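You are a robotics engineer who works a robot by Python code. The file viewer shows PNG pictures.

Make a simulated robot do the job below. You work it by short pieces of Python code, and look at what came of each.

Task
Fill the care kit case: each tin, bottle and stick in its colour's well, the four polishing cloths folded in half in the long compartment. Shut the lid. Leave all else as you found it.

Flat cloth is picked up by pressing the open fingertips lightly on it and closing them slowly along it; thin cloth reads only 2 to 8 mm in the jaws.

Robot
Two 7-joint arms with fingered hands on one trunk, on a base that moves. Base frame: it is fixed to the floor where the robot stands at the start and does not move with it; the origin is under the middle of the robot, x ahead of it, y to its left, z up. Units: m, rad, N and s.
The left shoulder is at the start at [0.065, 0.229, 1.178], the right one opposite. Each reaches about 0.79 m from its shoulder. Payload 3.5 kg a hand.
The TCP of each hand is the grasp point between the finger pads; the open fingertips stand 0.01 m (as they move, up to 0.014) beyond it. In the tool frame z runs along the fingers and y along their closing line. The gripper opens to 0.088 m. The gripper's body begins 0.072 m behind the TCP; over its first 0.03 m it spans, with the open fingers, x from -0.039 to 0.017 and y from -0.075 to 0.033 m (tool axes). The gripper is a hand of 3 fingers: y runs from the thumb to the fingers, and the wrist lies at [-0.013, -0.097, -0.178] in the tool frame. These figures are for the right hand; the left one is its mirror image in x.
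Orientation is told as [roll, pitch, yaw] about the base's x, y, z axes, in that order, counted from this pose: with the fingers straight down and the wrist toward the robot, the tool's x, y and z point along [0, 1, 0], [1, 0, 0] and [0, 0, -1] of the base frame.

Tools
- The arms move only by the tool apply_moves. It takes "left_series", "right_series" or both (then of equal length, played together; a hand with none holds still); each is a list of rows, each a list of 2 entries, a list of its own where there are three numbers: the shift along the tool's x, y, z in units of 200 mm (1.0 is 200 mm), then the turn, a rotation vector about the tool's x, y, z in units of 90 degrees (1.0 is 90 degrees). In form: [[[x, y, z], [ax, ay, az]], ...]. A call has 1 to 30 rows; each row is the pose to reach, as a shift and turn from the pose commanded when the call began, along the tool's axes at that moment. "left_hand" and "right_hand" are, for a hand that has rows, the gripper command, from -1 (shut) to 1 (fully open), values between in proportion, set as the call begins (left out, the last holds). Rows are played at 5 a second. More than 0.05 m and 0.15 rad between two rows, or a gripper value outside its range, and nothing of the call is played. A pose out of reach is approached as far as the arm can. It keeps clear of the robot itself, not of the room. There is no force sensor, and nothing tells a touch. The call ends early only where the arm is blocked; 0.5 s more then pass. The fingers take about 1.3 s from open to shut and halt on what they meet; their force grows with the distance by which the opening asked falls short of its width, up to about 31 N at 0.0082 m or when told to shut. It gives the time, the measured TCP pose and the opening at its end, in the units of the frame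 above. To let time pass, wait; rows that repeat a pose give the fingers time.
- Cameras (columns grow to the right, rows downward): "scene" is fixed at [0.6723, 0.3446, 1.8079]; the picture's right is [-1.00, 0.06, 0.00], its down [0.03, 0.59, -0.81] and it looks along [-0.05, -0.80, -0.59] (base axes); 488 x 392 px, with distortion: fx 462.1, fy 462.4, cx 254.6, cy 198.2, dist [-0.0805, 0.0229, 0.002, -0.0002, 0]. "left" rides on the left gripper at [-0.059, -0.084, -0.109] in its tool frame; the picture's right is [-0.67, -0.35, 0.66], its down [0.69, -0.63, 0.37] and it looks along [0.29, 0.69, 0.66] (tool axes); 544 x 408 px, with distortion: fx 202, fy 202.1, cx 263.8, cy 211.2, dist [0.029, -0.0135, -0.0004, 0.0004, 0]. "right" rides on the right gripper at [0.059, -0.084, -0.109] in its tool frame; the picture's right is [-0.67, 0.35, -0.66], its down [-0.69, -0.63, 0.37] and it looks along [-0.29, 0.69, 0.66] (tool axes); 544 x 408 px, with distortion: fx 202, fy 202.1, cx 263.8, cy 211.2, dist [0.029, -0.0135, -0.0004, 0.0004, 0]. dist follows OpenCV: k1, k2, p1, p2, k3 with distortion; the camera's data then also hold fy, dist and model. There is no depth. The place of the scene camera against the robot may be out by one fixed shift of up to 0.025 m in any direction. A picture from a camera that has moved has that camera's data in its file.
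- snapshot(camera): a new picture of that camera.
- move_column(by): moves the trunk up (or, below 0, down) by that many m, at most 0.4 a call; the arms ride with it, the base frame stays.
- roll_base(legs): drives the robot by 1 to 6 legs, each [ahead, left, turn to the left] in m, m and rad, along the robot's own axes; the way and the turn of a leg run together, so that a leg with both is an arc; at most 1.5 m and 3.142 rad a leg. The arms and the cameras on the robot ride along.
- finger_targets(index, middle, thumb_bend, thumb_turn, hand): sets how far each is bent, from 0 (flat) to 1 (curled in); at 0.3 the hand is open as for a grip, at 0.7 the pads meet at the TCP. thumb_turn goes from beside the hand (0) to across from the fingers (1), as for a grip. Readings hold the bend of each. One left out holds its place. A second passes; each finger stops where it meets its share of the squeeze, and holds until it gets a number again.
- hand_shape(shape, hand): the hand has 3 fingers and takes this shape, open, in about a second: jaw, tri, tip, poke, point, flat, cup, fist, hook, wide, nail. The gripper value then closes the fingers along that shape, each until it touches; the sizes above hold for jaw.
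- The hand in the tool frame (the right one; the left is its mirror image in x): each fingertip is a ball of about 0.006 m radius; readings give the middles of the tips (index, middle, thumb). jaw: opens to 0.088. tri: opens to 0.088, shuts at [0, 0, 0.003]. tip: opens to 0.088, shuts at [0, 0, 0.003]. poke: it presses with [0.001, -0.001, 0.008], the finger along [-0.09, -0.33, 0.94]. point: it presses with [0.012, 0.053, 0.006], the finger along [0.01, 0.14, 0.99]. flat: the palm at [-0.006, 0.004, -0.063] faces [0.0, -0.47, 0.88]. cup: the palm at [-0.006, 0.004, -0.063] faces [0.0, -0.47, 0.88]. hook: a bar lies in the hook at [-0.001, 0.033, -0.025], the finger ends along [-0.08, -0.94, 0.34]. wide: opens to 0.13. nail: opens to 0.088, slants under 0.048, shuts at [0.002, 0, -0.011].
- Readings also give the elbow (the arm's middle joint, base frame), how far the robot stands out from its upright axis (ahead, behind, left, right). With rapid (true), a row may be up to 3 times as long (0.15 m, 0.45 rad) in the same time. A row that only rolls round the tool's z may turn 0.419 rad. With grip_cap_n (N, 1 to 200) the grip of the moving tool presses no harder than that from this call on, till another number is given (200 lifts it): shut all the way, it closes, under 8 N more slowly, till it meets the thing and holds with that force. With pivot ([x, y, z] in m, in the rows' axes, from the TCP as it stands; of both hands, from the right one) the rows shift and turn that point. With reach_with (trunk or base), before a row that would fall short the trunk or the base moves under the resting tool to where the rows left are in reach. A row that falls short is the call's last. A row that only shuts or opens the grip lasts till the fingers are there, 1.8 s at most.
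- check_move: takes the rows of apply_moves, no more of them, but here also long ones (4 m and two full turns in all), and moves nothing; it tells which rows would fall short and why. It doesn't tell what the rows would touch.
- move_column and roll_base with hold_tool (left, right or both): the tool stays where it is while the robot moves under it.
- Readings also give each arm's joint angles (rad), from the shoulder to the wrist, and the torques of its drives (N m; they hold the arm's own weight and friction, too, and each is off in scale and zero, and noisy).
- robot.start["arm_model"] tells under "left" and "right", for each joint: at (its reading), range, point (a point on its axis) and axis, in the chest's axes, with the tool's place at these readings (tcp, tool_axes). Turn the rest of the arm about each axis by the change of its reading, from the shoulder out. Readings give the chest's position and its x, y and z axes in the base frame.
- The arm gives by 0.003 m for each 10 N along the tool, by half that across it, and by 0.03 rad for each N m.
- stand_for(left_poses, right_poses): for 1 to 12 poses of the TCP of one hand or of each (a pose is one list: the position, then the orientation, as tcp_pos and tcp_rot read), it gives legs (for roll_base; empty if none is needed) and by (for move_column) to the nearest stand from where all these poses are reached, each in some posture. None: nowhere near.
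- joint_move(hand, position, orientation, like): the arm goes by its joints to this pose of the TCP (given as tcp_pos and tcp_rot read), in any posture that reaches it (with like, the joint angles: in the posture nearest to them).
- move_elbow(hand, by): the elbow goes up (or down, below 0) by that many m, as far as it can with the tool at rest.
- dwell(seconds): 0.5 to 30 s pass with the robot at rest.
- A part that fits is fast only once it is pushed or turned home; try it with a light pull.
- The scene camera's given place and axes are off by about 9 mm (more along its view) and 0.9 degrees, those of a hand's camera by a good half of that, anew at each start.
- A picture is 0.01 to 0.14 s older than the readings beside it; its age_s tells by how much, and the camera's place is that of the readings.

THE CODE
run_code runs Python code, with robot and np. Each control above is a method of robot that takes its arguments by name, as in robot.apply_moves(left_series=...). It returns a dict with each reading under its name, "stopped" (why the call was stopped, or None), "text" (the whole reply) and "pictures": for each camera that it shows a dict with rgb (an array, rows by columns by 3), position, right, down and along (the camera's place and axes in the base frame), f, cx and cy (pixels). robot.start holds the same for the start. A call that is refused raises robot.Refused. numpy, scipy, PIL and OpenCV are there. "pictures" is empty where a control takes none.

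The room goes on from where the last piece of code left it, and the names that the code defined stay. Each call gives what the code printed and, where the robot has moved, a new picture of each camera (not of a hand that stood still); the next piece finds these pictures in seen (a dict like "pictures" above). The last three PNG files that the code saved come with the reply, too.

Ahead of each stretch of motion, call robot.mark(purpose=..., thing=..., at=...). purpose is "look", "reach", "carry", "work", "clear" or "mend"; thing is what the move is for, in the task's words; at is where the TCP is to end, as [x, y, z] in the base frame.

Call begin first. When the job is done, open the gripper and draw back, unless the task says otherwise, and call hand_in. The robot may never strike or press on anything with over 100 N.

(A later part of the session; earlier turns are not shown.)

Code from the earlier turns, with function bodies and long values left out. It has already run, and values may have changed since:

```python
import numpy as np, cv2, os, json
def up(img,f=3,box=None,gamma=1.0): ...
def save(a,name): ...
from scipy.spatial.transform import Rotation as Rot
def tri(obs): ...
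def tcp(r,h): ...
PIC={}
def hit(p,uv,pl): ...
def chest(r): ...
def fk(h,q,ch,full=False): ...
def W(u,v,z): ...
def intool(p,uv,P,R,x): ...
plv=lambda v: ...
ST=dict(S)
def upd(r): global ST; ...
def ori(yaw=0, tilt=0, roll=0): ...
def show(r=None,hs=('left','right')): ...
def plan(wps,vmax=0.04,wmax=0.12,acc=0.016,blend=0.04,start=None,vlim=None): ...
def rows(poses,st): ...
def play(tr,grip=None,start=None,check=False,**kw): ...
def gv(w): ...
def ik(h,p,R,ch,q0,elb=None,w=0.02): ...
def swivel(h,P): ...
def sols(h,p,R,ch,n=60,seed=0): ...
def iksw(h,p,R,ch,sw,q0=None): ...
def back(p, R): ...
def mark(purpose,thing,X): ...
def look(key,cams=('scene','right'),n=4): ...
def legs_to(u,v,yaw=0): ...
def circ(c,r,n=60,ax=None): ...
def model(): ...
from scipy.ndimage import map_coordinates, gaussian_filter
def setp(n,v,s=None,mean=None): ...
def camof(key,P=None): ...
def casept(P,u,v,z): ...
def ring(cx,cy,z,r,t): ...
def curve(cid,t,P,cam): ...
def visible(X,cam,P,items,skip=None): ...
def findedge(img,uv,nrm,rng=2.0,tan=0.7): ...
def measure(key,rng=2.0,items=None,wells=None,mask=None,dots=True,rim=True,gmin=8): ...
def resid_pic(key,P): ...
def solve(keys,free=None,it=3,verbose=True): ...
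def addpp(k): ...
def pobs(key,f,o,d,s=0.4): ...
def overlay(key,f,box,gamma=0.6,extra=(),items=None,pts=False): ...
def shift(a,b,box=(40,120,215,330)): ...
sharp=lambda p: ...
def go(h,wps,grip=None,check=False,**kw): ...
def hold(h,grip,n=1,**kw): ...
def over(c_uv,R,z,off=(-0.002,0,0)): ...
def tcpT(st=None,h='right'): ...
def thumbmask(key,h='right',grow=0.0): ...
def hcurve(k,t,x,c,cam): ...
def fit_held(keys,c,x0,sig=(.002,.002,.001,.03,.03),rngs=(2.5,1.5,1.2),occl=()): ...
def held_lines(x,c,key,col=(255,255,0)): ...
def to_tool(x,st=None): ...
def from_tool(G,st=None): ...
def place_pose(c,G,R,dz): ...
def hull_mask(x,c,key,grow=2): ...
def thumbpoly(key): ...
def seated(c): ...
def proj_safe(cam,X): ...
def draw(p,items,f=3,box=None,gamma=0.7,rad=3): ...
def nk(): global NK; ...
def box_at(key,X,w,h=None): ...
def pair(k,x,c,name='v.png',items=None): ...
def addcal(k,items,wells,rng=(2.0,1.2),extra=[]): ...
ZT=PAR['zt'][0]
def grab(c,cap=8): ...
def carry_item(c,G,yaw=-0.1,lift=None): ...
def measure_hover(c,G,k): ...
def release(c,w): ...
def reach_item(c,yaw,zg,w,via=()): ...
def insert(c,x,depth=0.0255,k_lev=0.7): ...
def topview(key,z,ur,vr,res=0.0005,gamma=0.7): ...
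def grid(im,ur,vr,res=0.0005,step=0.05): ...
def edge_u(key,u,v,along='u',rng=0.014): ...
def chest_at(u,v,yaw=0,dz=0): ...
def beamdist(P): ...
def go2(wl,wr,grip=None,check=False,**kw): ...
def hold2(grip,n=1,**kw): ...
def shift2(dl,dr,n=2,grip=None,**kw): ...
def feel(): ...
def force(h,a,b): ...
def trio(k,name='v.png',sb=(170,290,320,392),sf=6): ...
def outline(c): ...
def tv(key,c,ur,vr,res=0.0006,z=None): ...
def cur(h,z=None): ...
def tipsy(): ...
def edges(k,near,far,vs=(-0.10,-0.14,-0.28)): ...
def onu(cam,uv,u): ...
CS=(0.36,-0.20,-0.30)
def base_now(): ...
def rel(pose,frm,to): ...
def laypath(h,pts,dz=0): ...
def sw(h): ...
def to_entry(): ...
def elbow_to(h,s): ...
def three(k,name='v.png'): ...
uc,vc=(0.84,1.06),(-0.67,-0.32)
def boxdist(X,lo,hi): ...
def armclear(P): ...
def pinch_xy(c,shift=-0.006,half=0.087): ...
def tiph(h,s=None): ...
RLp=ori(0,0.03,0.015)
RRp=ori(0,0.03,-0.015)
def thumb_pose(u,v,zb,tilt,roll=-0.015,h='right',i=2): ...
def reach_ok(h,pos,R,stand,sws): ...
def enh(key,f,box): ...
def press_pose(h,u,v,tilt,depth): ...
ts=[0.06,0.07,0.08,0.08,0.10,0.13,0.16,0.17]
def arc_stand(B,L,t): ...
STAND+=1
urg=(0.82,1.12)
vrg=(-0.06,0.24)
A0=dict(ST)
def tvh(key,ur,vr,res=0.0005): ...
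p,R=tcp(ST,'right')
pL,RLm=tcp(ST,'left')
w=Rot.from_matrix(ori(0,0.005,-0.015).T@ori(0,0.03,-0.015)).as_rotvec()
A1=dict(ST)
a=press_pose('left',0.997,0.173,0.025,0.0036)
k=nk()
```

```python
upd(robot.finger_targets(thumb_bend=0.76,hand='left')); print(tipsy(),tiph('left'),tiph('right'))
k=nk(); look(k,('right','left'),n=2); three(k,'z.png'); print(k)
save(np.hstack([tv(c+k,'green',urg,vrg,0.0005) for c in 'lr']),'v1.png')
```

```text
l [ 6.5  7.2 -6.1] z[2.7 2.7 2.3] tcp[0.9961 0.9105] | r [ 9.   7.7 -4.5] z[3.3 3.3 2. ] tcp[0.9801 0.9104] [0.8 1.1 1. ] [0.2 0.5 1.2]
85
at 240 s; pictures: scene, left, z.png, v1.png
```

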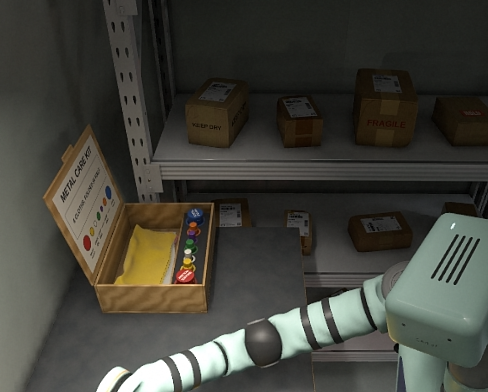

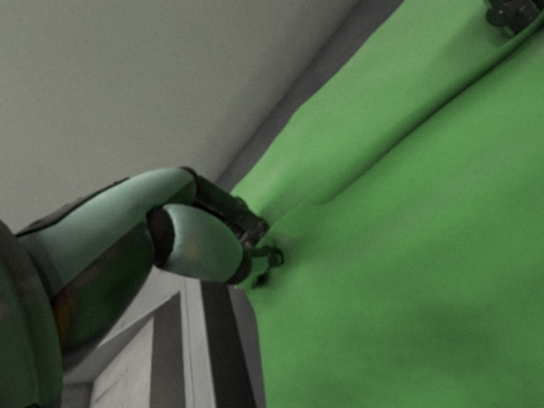

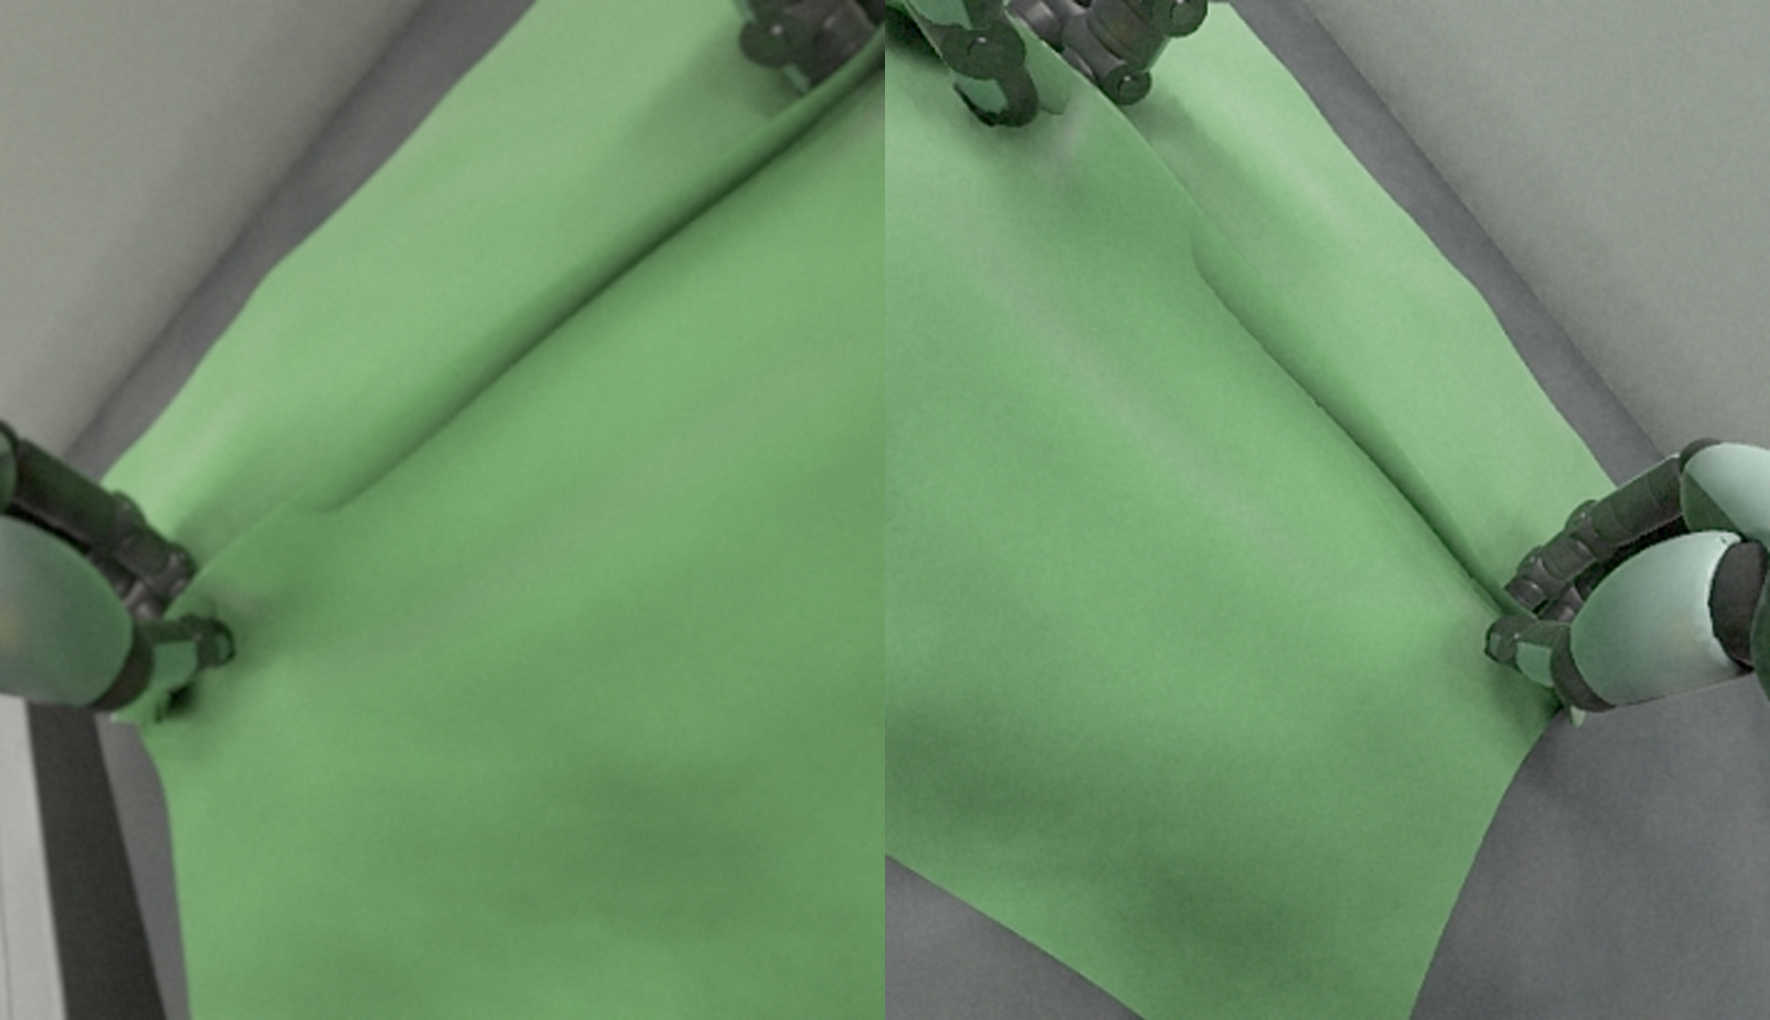

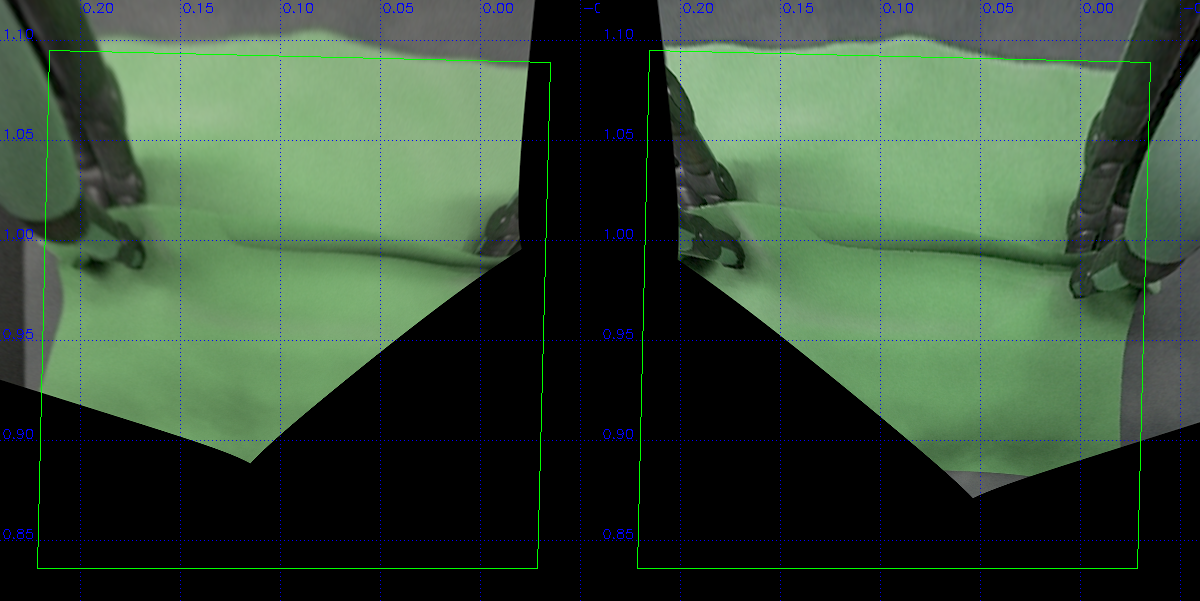

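```python
mark('carry','green cloth',W(0.97,0.087,1.06))
wl=[((0.994,0.1735,0.94),RLp),((0.975,0.175,1.06),RLp)]; wr=[((0.981,-0.001,0.94),RRp),((0.972,-0.002,1.06),RRp)]
r=go2(wl,wr,vlim=[0.012,0.025],acc=0.008,blend=0.01); print(tipsy(),sw('left'),sw('right'))
k=nk(); look(k,('scene','right','left'),n=2); three(k,'z.png'); print(k)
```

```text
l [ 9.3  7.  -2.3] z[4.6 3.6 1.3] tcp[0.976  1.0568] | r [10.   7.7 -2.1] z[4.  3.3 0.7] tcp[0.9738 1.0556] 84 39
86
at 244 s; pictures: scene, right, left, z.png
```

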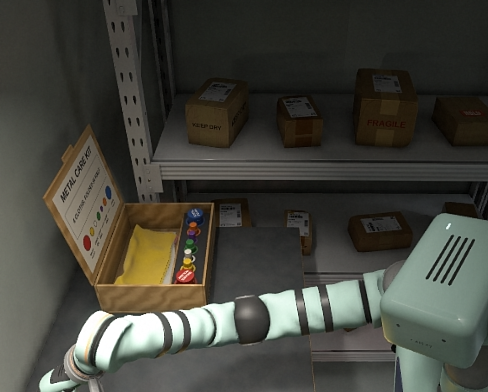

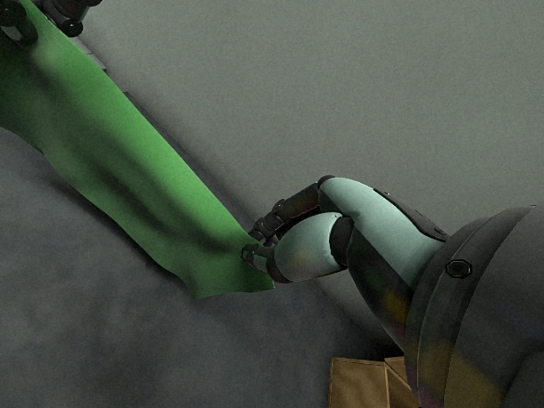

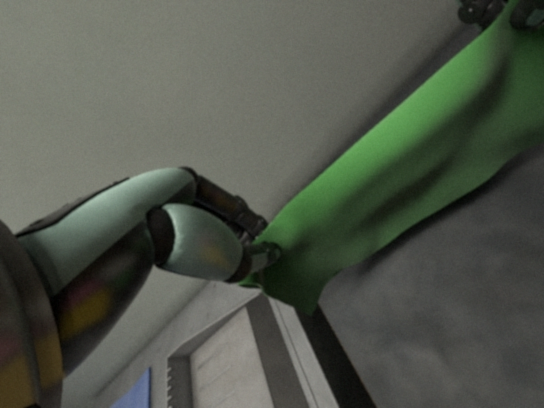

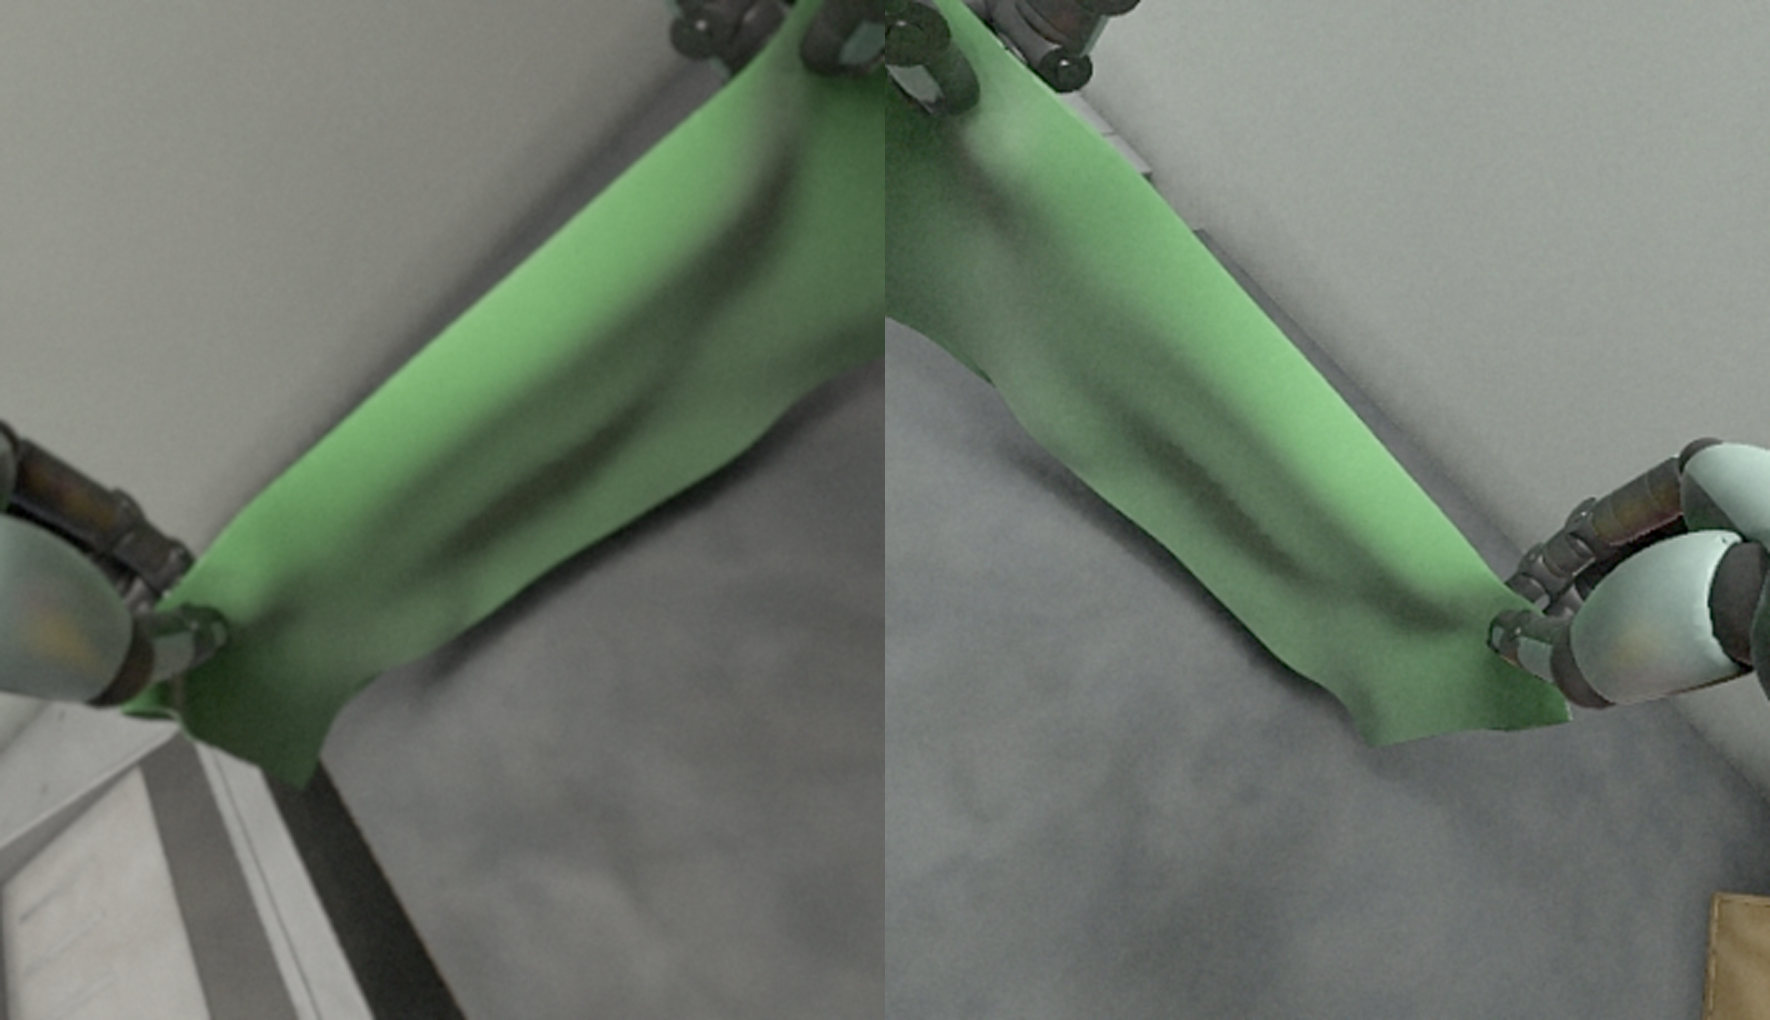

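```python
VL,VR=-0.408,-0.585
mark('carry','green cloth',W(0.91,-0.496,1.155))
B=base_now(); ENT=[(0.910,1.155,0.05)]
el=rel(laypath('left',ENT,0)[0],CS,B); er=rel(laypath('right',ENT,0)[0],CS,B); print(el[0],er[0])
kw=dict(vmax=0.028,acc=0.007,wmax=0.1)
r=go2([el],[er],check=True,**kw); assert 'every row' in r['text']
r=go2([el],[er],**kw); print(tipsy(),'swivel',sw('left'),sw('right'))
if sw('right')>26: elbow_to('right',22)
k=nk(); look(k,('scene','right','left'),n=2); print(k)
gap=lambda h:np.array(ST[h+'_fingertips'])[0,1]-np.array(ST[h+'_fingertips'])[2,1]
assert sw('right')<=28 and gap('left')>0.0105 and gap('right')>0.0105
L=legs_to(*CS)[0]; B=base_now()
print([np.round(rel((tcpT(h='right')[0],np.eye(3)),B,arc_stand(B,L,t))[0],3) for t in(0.25,0.5,0.75,1)])
r=upd(robot.roll_base(legs=[L])); STAND+=1; print(r['stopped'],base_now()); show(); print(tipsy(),beamdist(fk('right',ST['right_joint angles'],chest(ST),True)[2]))
k1=k; k=nk(); look(k,('scene','right','left'),n=2); three(k,'z.png'); print(k)
save(np.hstack([up(PIC['s'+k1]['rgb'],6,(70,235,200,392),0.6),up(PIC['s'+k]['rgb'],6,(100,155,230,312),0.5)]),'z2.png')
```

```text
[ 0.8991 -0.0383  1.155 ] [ 0.9312 -0.2124  1.155 ]
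13 rows; every row is in reach
l [ 9.3  7.  -2.3] z[4.6 3.6 1.3] tcp[0.8992 1.1549] | r [10.   7.7 -2.1] z[4.  3.3 0.7] tcp[0.9308 1.1546] swivel 97 34
by -0.016009557559856447 None swivel 23 [0.622, -0.333, 1.108]
87
[array([ 0.932, -0.308,  1.154]), array([ 0.929, -0.401,  1.154]), array([ 0.922, -0.495,  1.154]), array([ 0.91 , -0.587,  1.154])]
None (np.float64(0.362833448049705), np.float64(-0.20303573324999225), -0.2995)
left uvz [ 0.9096 -0.4093  1.1547] rpy [ 0.017  -0.051   0.0065] w 0.0 elbow [ 0.76  -0.12   1.268] q [2.035, 0.414, -1.222, 1.164, 1.871, -2.115, 2.136]
right uvz [ 0.9089 -0.5886  1.1545] rpy [-0.009  -0.049   0.0015] w 0.0 elbow [ 0.618 -0.602  1.108] q [1.384, 0.524, -0.014, 1.353, 1.478, -2.34, 0.935]
t 252.7 base [ 0.3628 -0.203 ] -0.2995 chest [ 0.3777 -0.207   1.1466] [0.9176, -0.3699, -0.1456] [0.68, 0.25, 0.3, 0.37]
l [ 9.3  7.  -2.3] z[4.6 3.6 1.3] tcp[0.9096 1.1547] | r [10.   7.7 -2.1] z[4.  3.3 0.7] tcp[0.9089 1.1545] 0.10549020150508444
88
at 253 s; pictures: scene, right, left, z.png, z2.png
```

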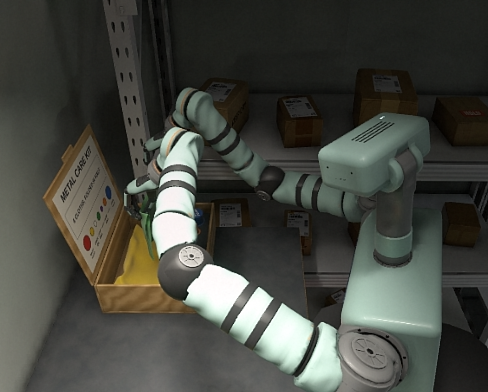

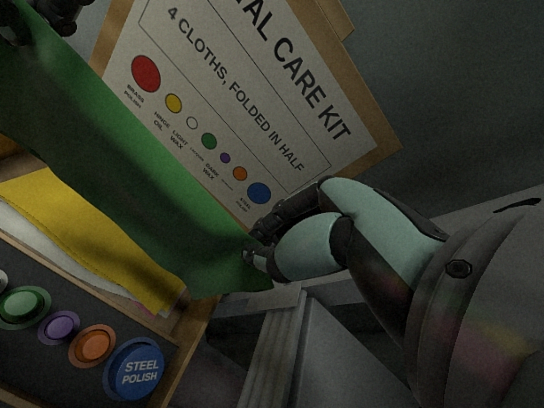

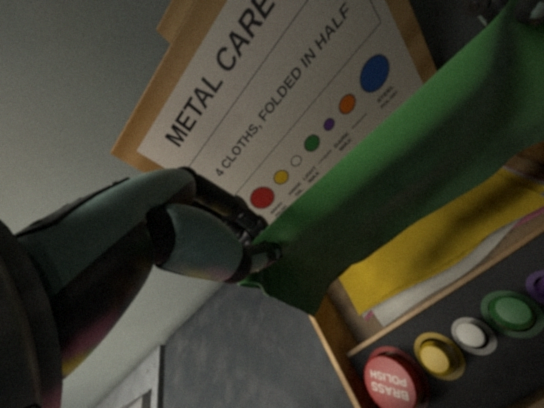

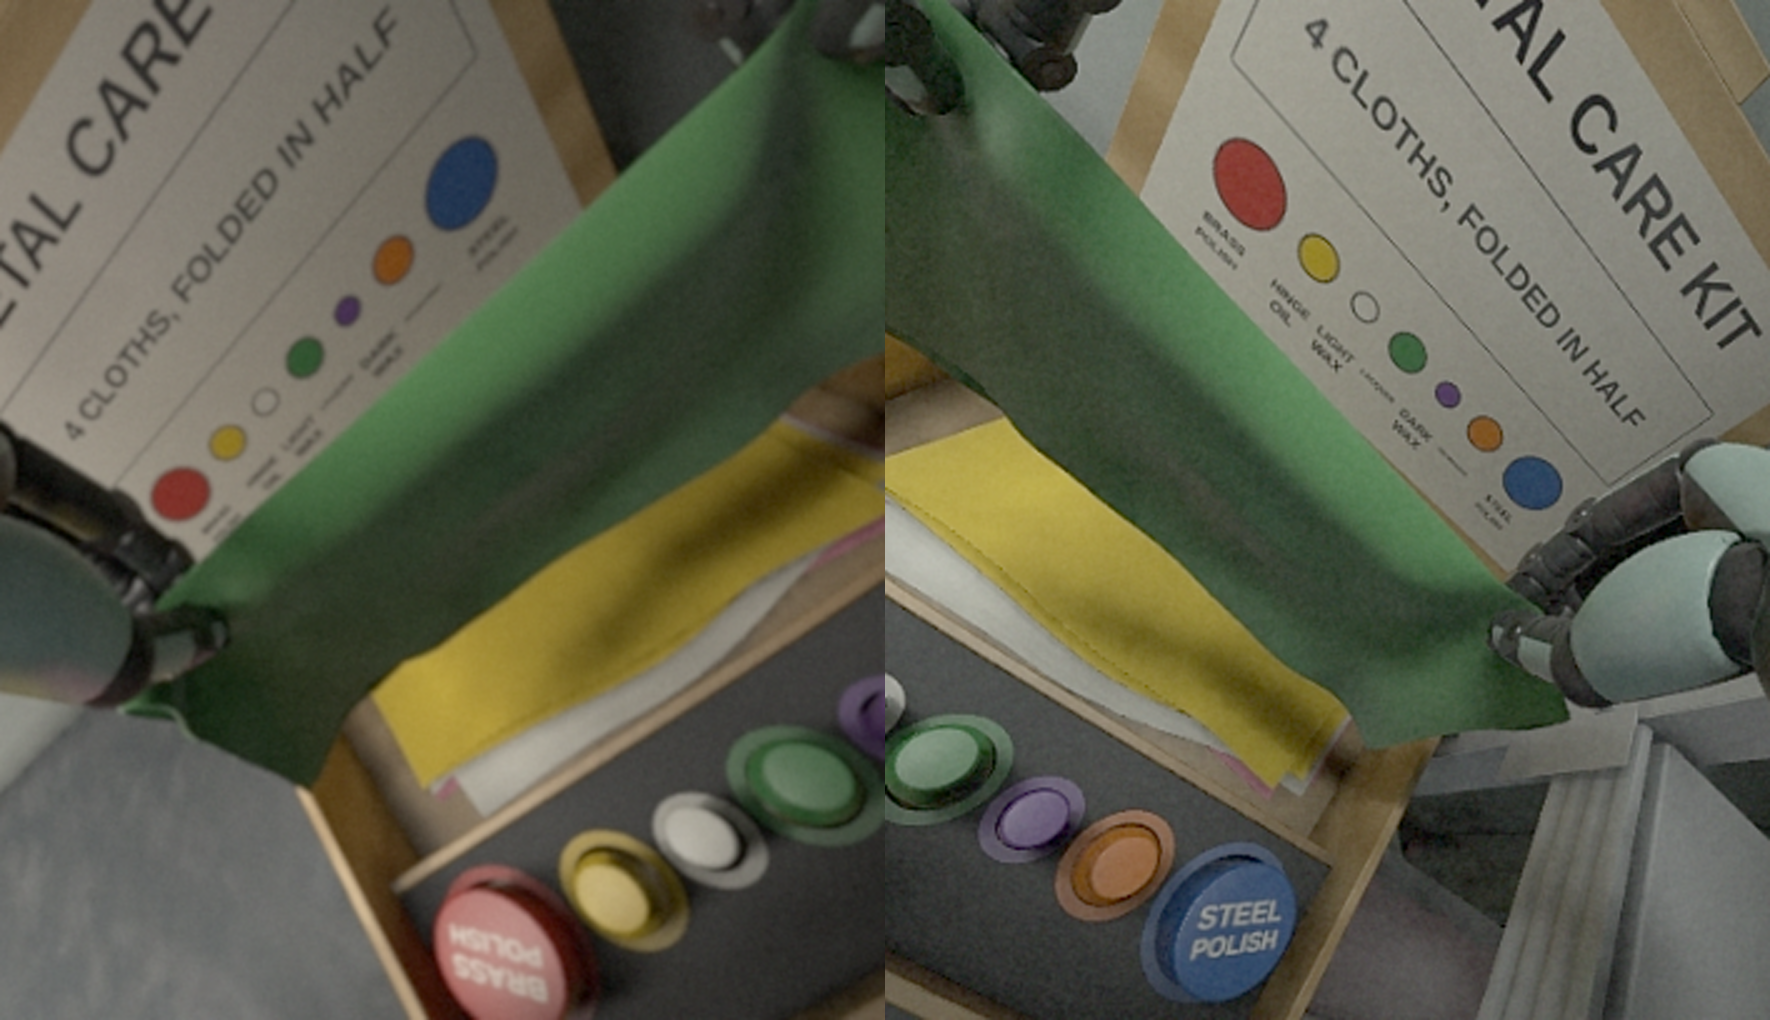

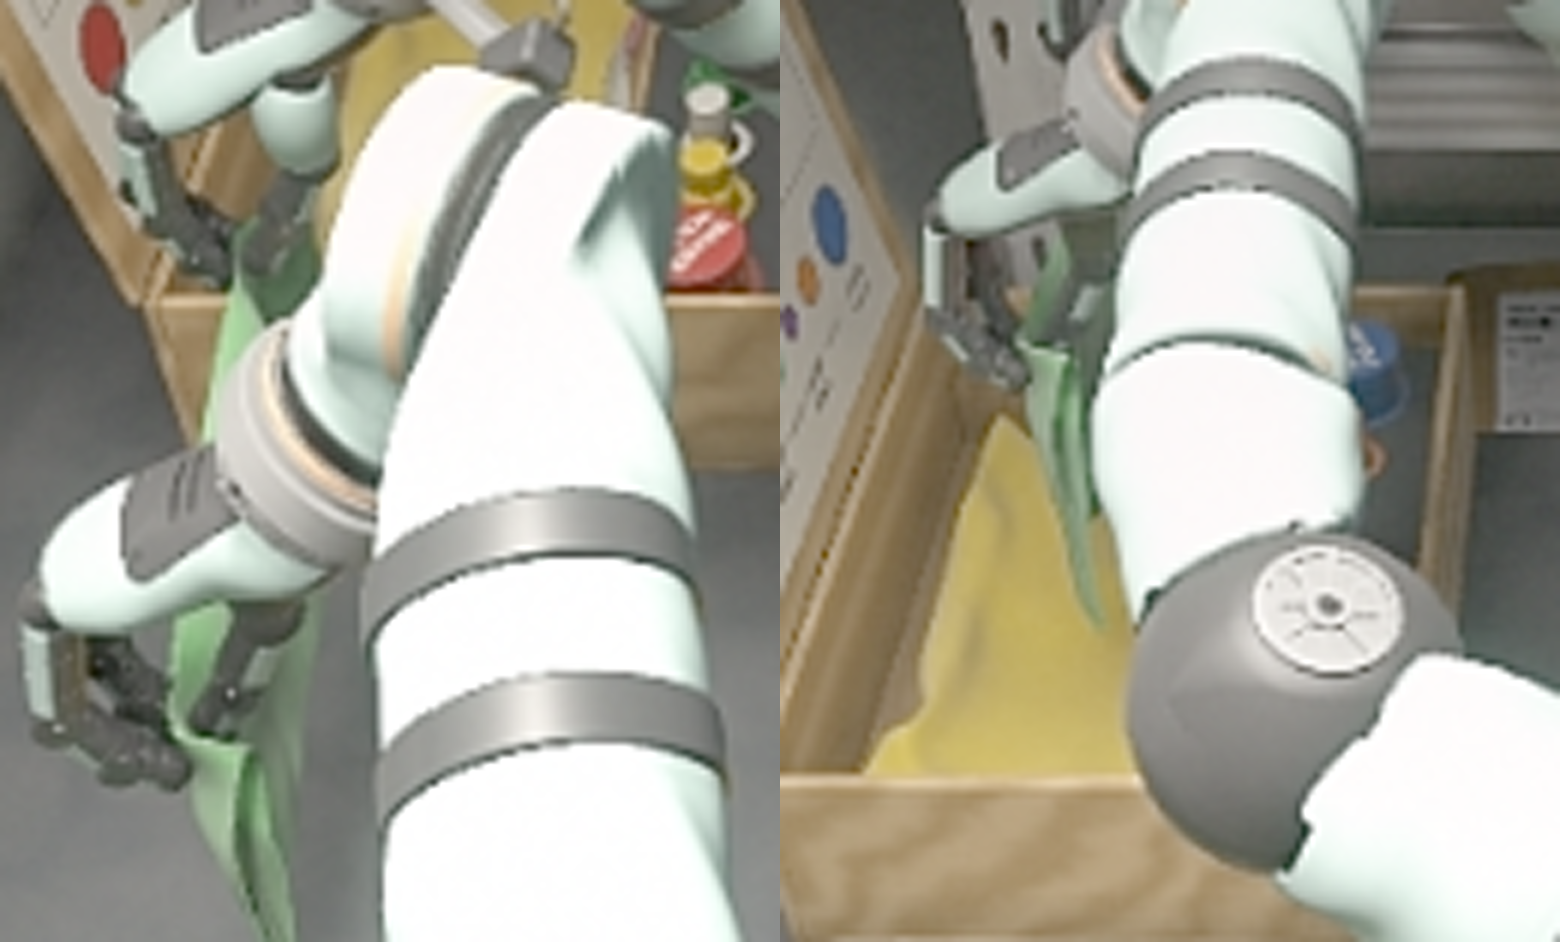

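```python
X,e=tri([(camof('l88'),np.array((313,316.))),(camof('s88'),np.array((100+(1102-780)/6,155+630/6)))]); print(X,e,X-tcpT(h='left')[0])
for key,px in(('r88',(195,299)),('r88',(110,217)),('l88',(420,222))):
    print(key,[np.round(hit(camof(key),np.array(px,float),(np.array([1.,0,0]),u)),3) for u in(0.895,0.903,0.911)])
```

```text
[ 0.8926 -0.3653  1.0513] [array([-0.2, -0.4]), array([0.2, 0. ])] [-0.017   0.044  -0.1034]
r88 [array([ 0.895, -0.604,  1.049]), array([ 0.903, -0.612,  1.026]), array([ 0.911, -0.621,  1.003])]
r88 [array([ 0.895, -0.497,  1.082]), array([ 0.903, -0.493,  1.062]), array([ 0.911, -0.49 ,  1.042])]
l88 [array([ 0.895, -0.496,  1.072]), array([ 0.903, -0.499,  1.051]), array([ 0.911, -0.502,  1.03 ])]
at 253 s; pictures: none, as the robot has not moved
```

```python
mark('carry','green cloth',W(0.986,-0.496,0.947))
P_=[(0.908,1.10),(0.905,1.07),(0.898,1.05),(0.897,1.036),(0.916,1.021),(0.950,0.994),(0.975,0.967),(0.986,0.947)]
wl=laypath('left',[(*p,t) for p,t in zip(P_,ts)]); wr=laypath('right',[(*p,t) for p,t in zip(P_,ts)])
kw=dict(vlim=[0.02,0.016,0.012,0.012,0.014,0.018,0.018,0.012],acc=0.008,blend=0.015)
r=go2(wl,wr,check=True,**kw); assert 'every row' in r['text']
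r=go2(wl,wr,**kw); print(tipsy(),sw('left'),sw('right'),beamdist(fk('right',ST['right_joint angles'],chest(ST),True)[2]))
k=nk(); look(k,('scene','right','left'),n=2); three(k,'z.png'); print(k)
save(np.hstack([tv(c+k,None,uc,vc,0.0004,0.922) for c in 'lr']),'v1.png')
```

```text
18 rows; every row is in reach
l [ 9.3  7.  -2.3] z[4.6 3.6 1.3] tcp[0.9854 0.9472] | r [10.   7.7 -2.1] z[4.  3.3 0.7] tcp[0.9865 0.9471] 95 26 0.11595891685536414
89
at 258 s; pictures: scene, right, left, z.png, v1.png
```

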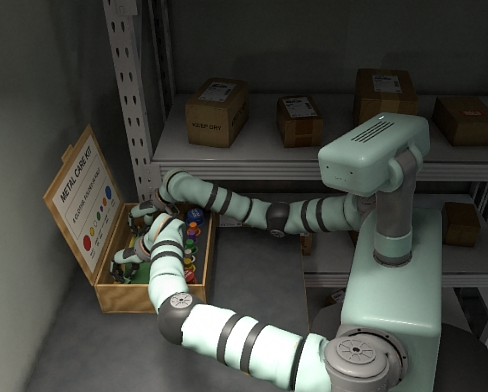

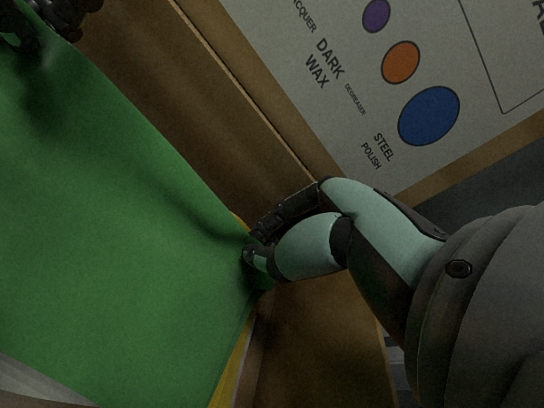

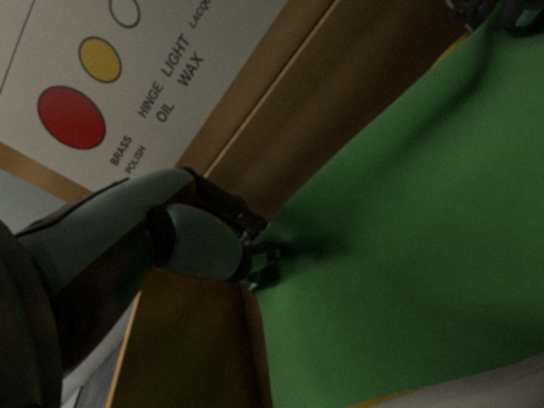

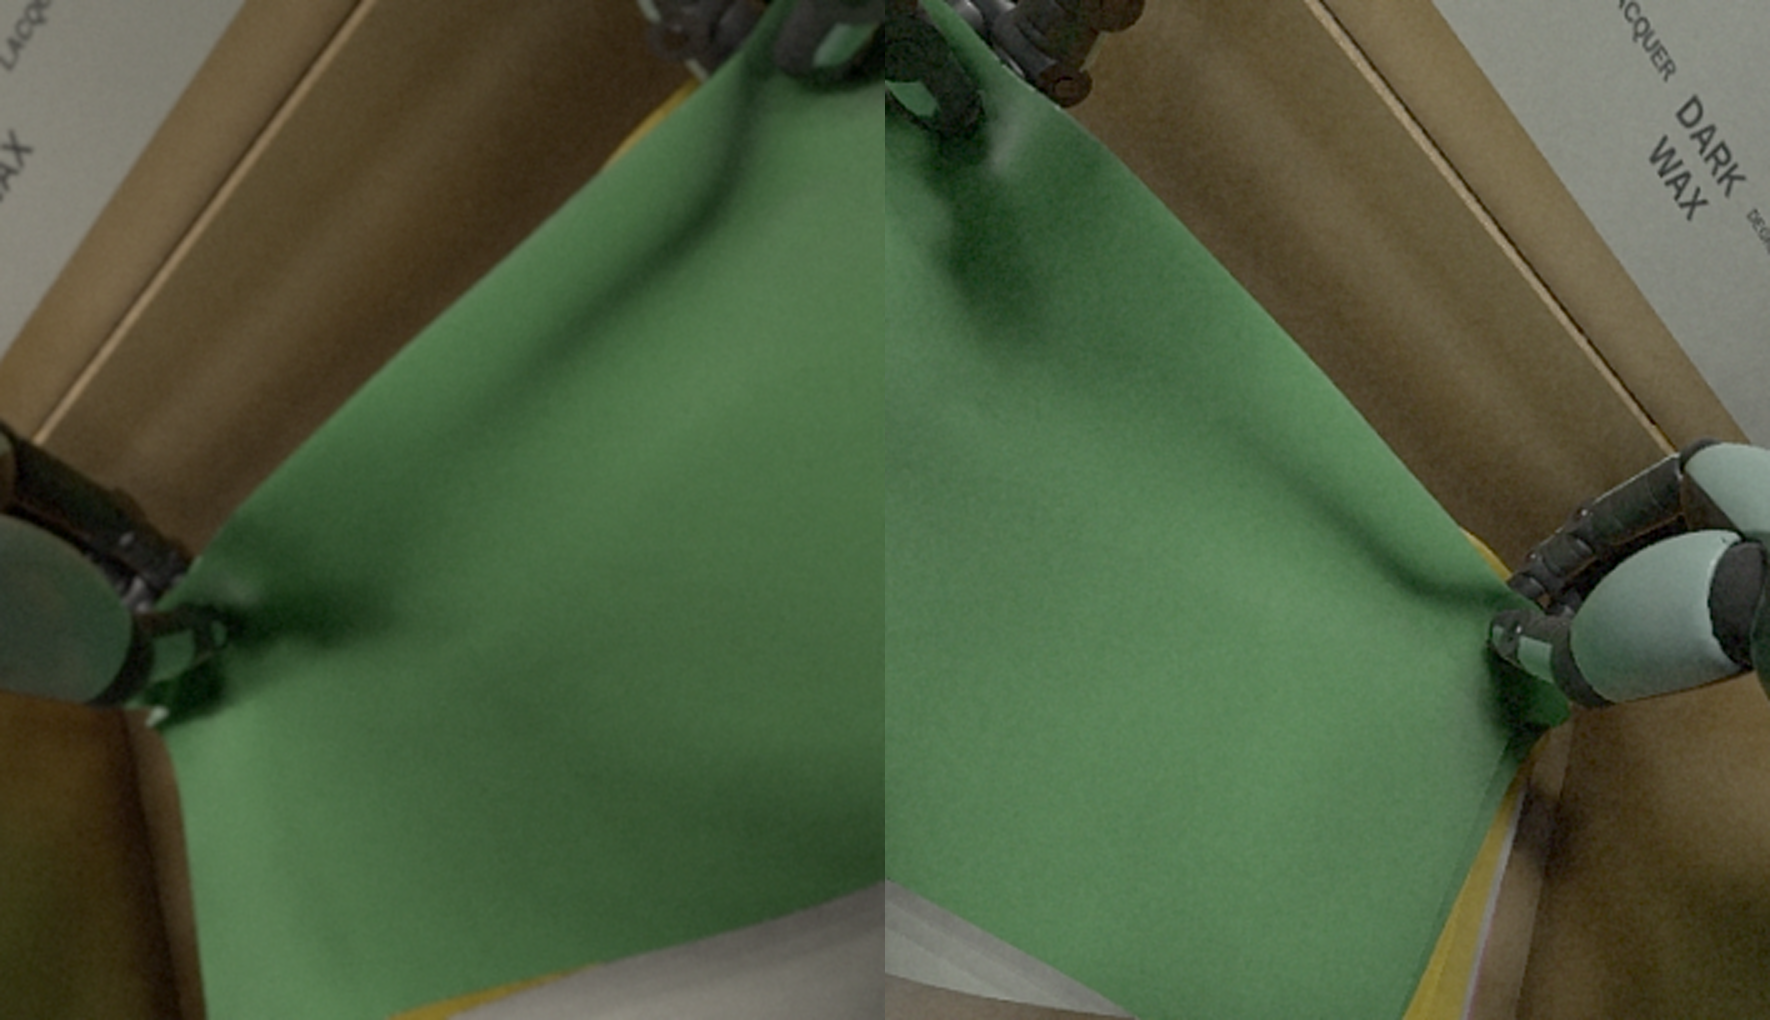

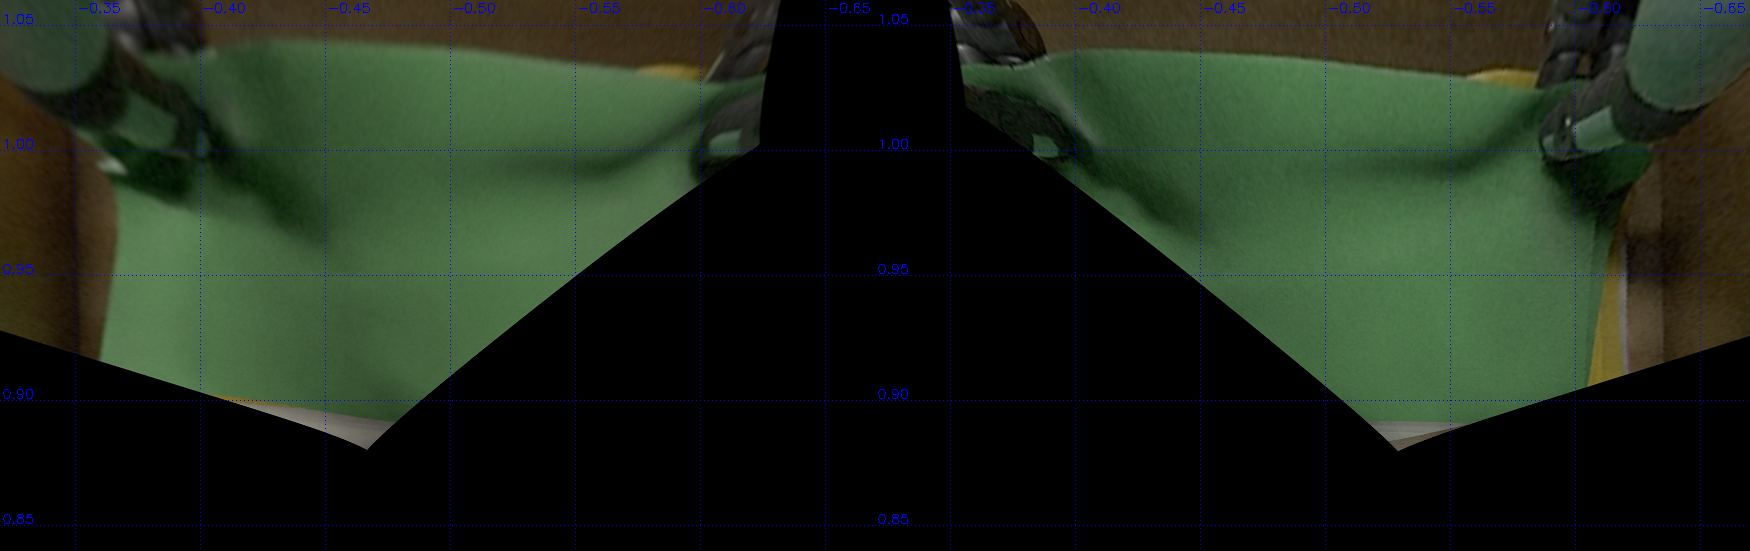

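```python
mark('clear','green cloth',W(0.96,-0.496,1.07))
upd(robot.finger_targets(thumb_bend=0.3,hand='right')); upd(robot.finger_targets(thumb_bend=0.3,hand='left'))
wl=[((0.992,VL,0.975),ori(0,0.15,0.015)),((0.965,VL+0.005,1.07),ori(0,0.12,0.015))]
wr=[((0.992,VR,0.975),ori(0,0.15,-0.015)),((0.965,VR+0.005,1.07),ori(0,0.15,-0.015))]
r=go2(wl,wr,vlim=[0.016,0.03],acc=0.01,blend=0.015); print(tipsy(),sw('right'))
k=nk(); look(k,('scene','right','left'),n=4); print(k)
save(np.hstack([tv(c+k,None,uc,vc,0.0004,0.922) for c in 'lr']),'v1.png')
```

```text
l [  7.3   7.2 -49.6] z[3.  3.7 1.5] tcp[0.9652 1.0694] | r [  7.4   7.7 -49.4] z[3.2 3.3 0.7] tcp[0.9649 1.0701] 23
90
at 262 s; pictures: scene, right, left, v1.png
```

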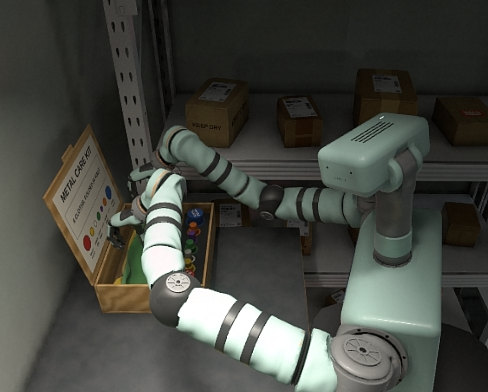

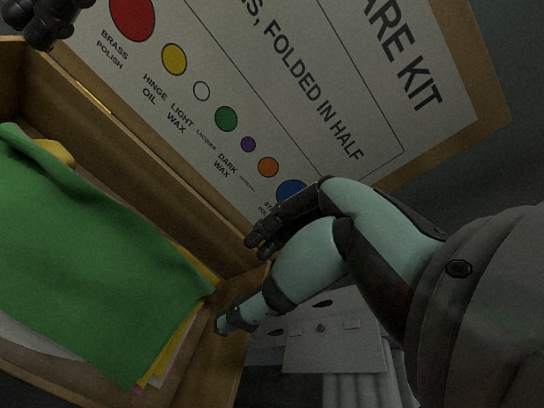

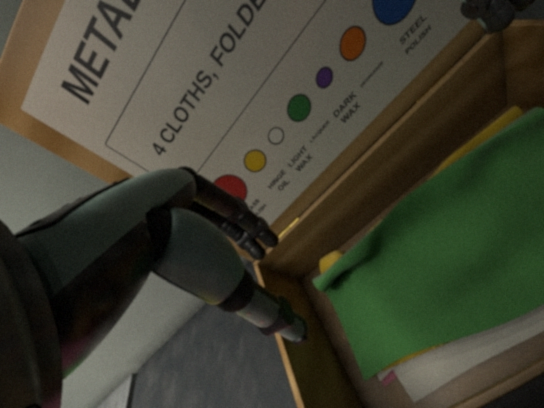

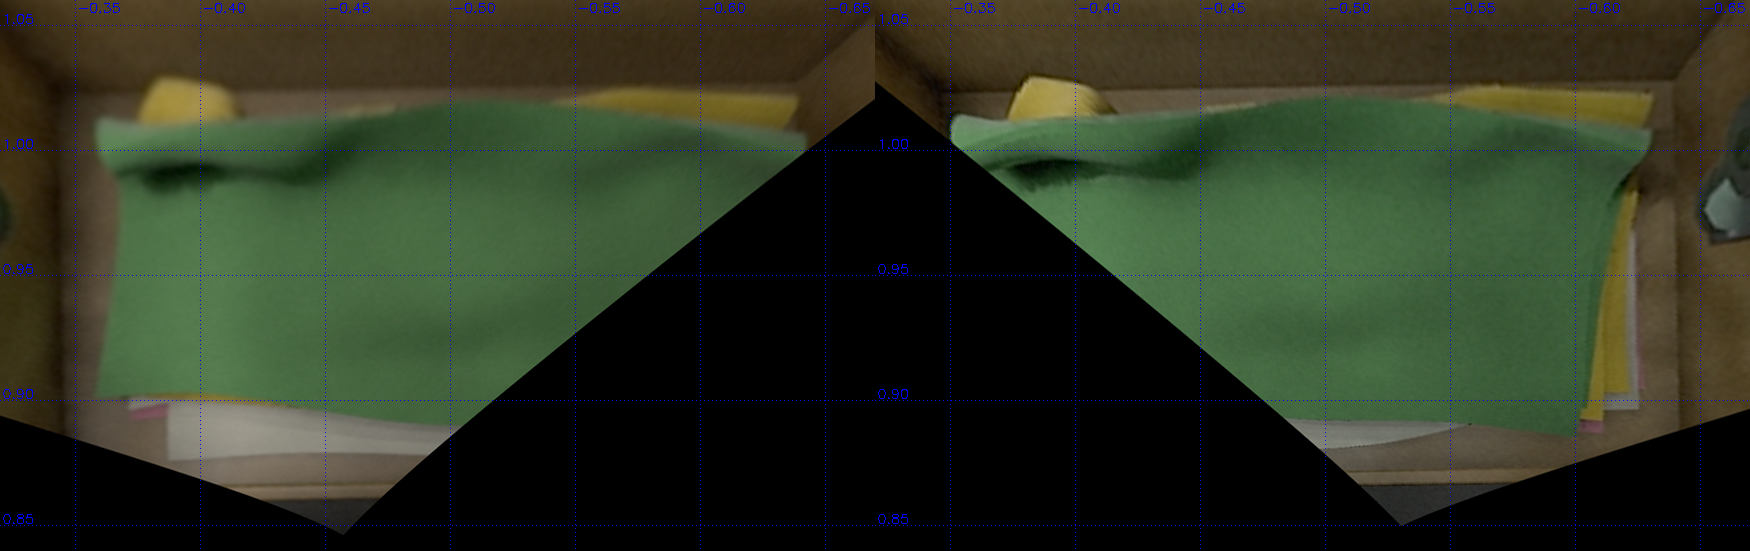

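```python
a=up(PIC['l'+k]['rgb'],8,(295,215,405,325),0.55); b=up(PIC['r'+k]['rgb'],8,(0,105,110,215),0.5)
save(np.hstack([a,b]),'z.png')
save(np.hstack([up(PIC['s'+k]['rgb'],10,(95,215,175,305),0.55),up(PIC['s'+k]['rgb'],10,(35,115,115,205),0.55)]),'z2.png')
```

```text
at 262 s; pictures: z.png, z2.png
```

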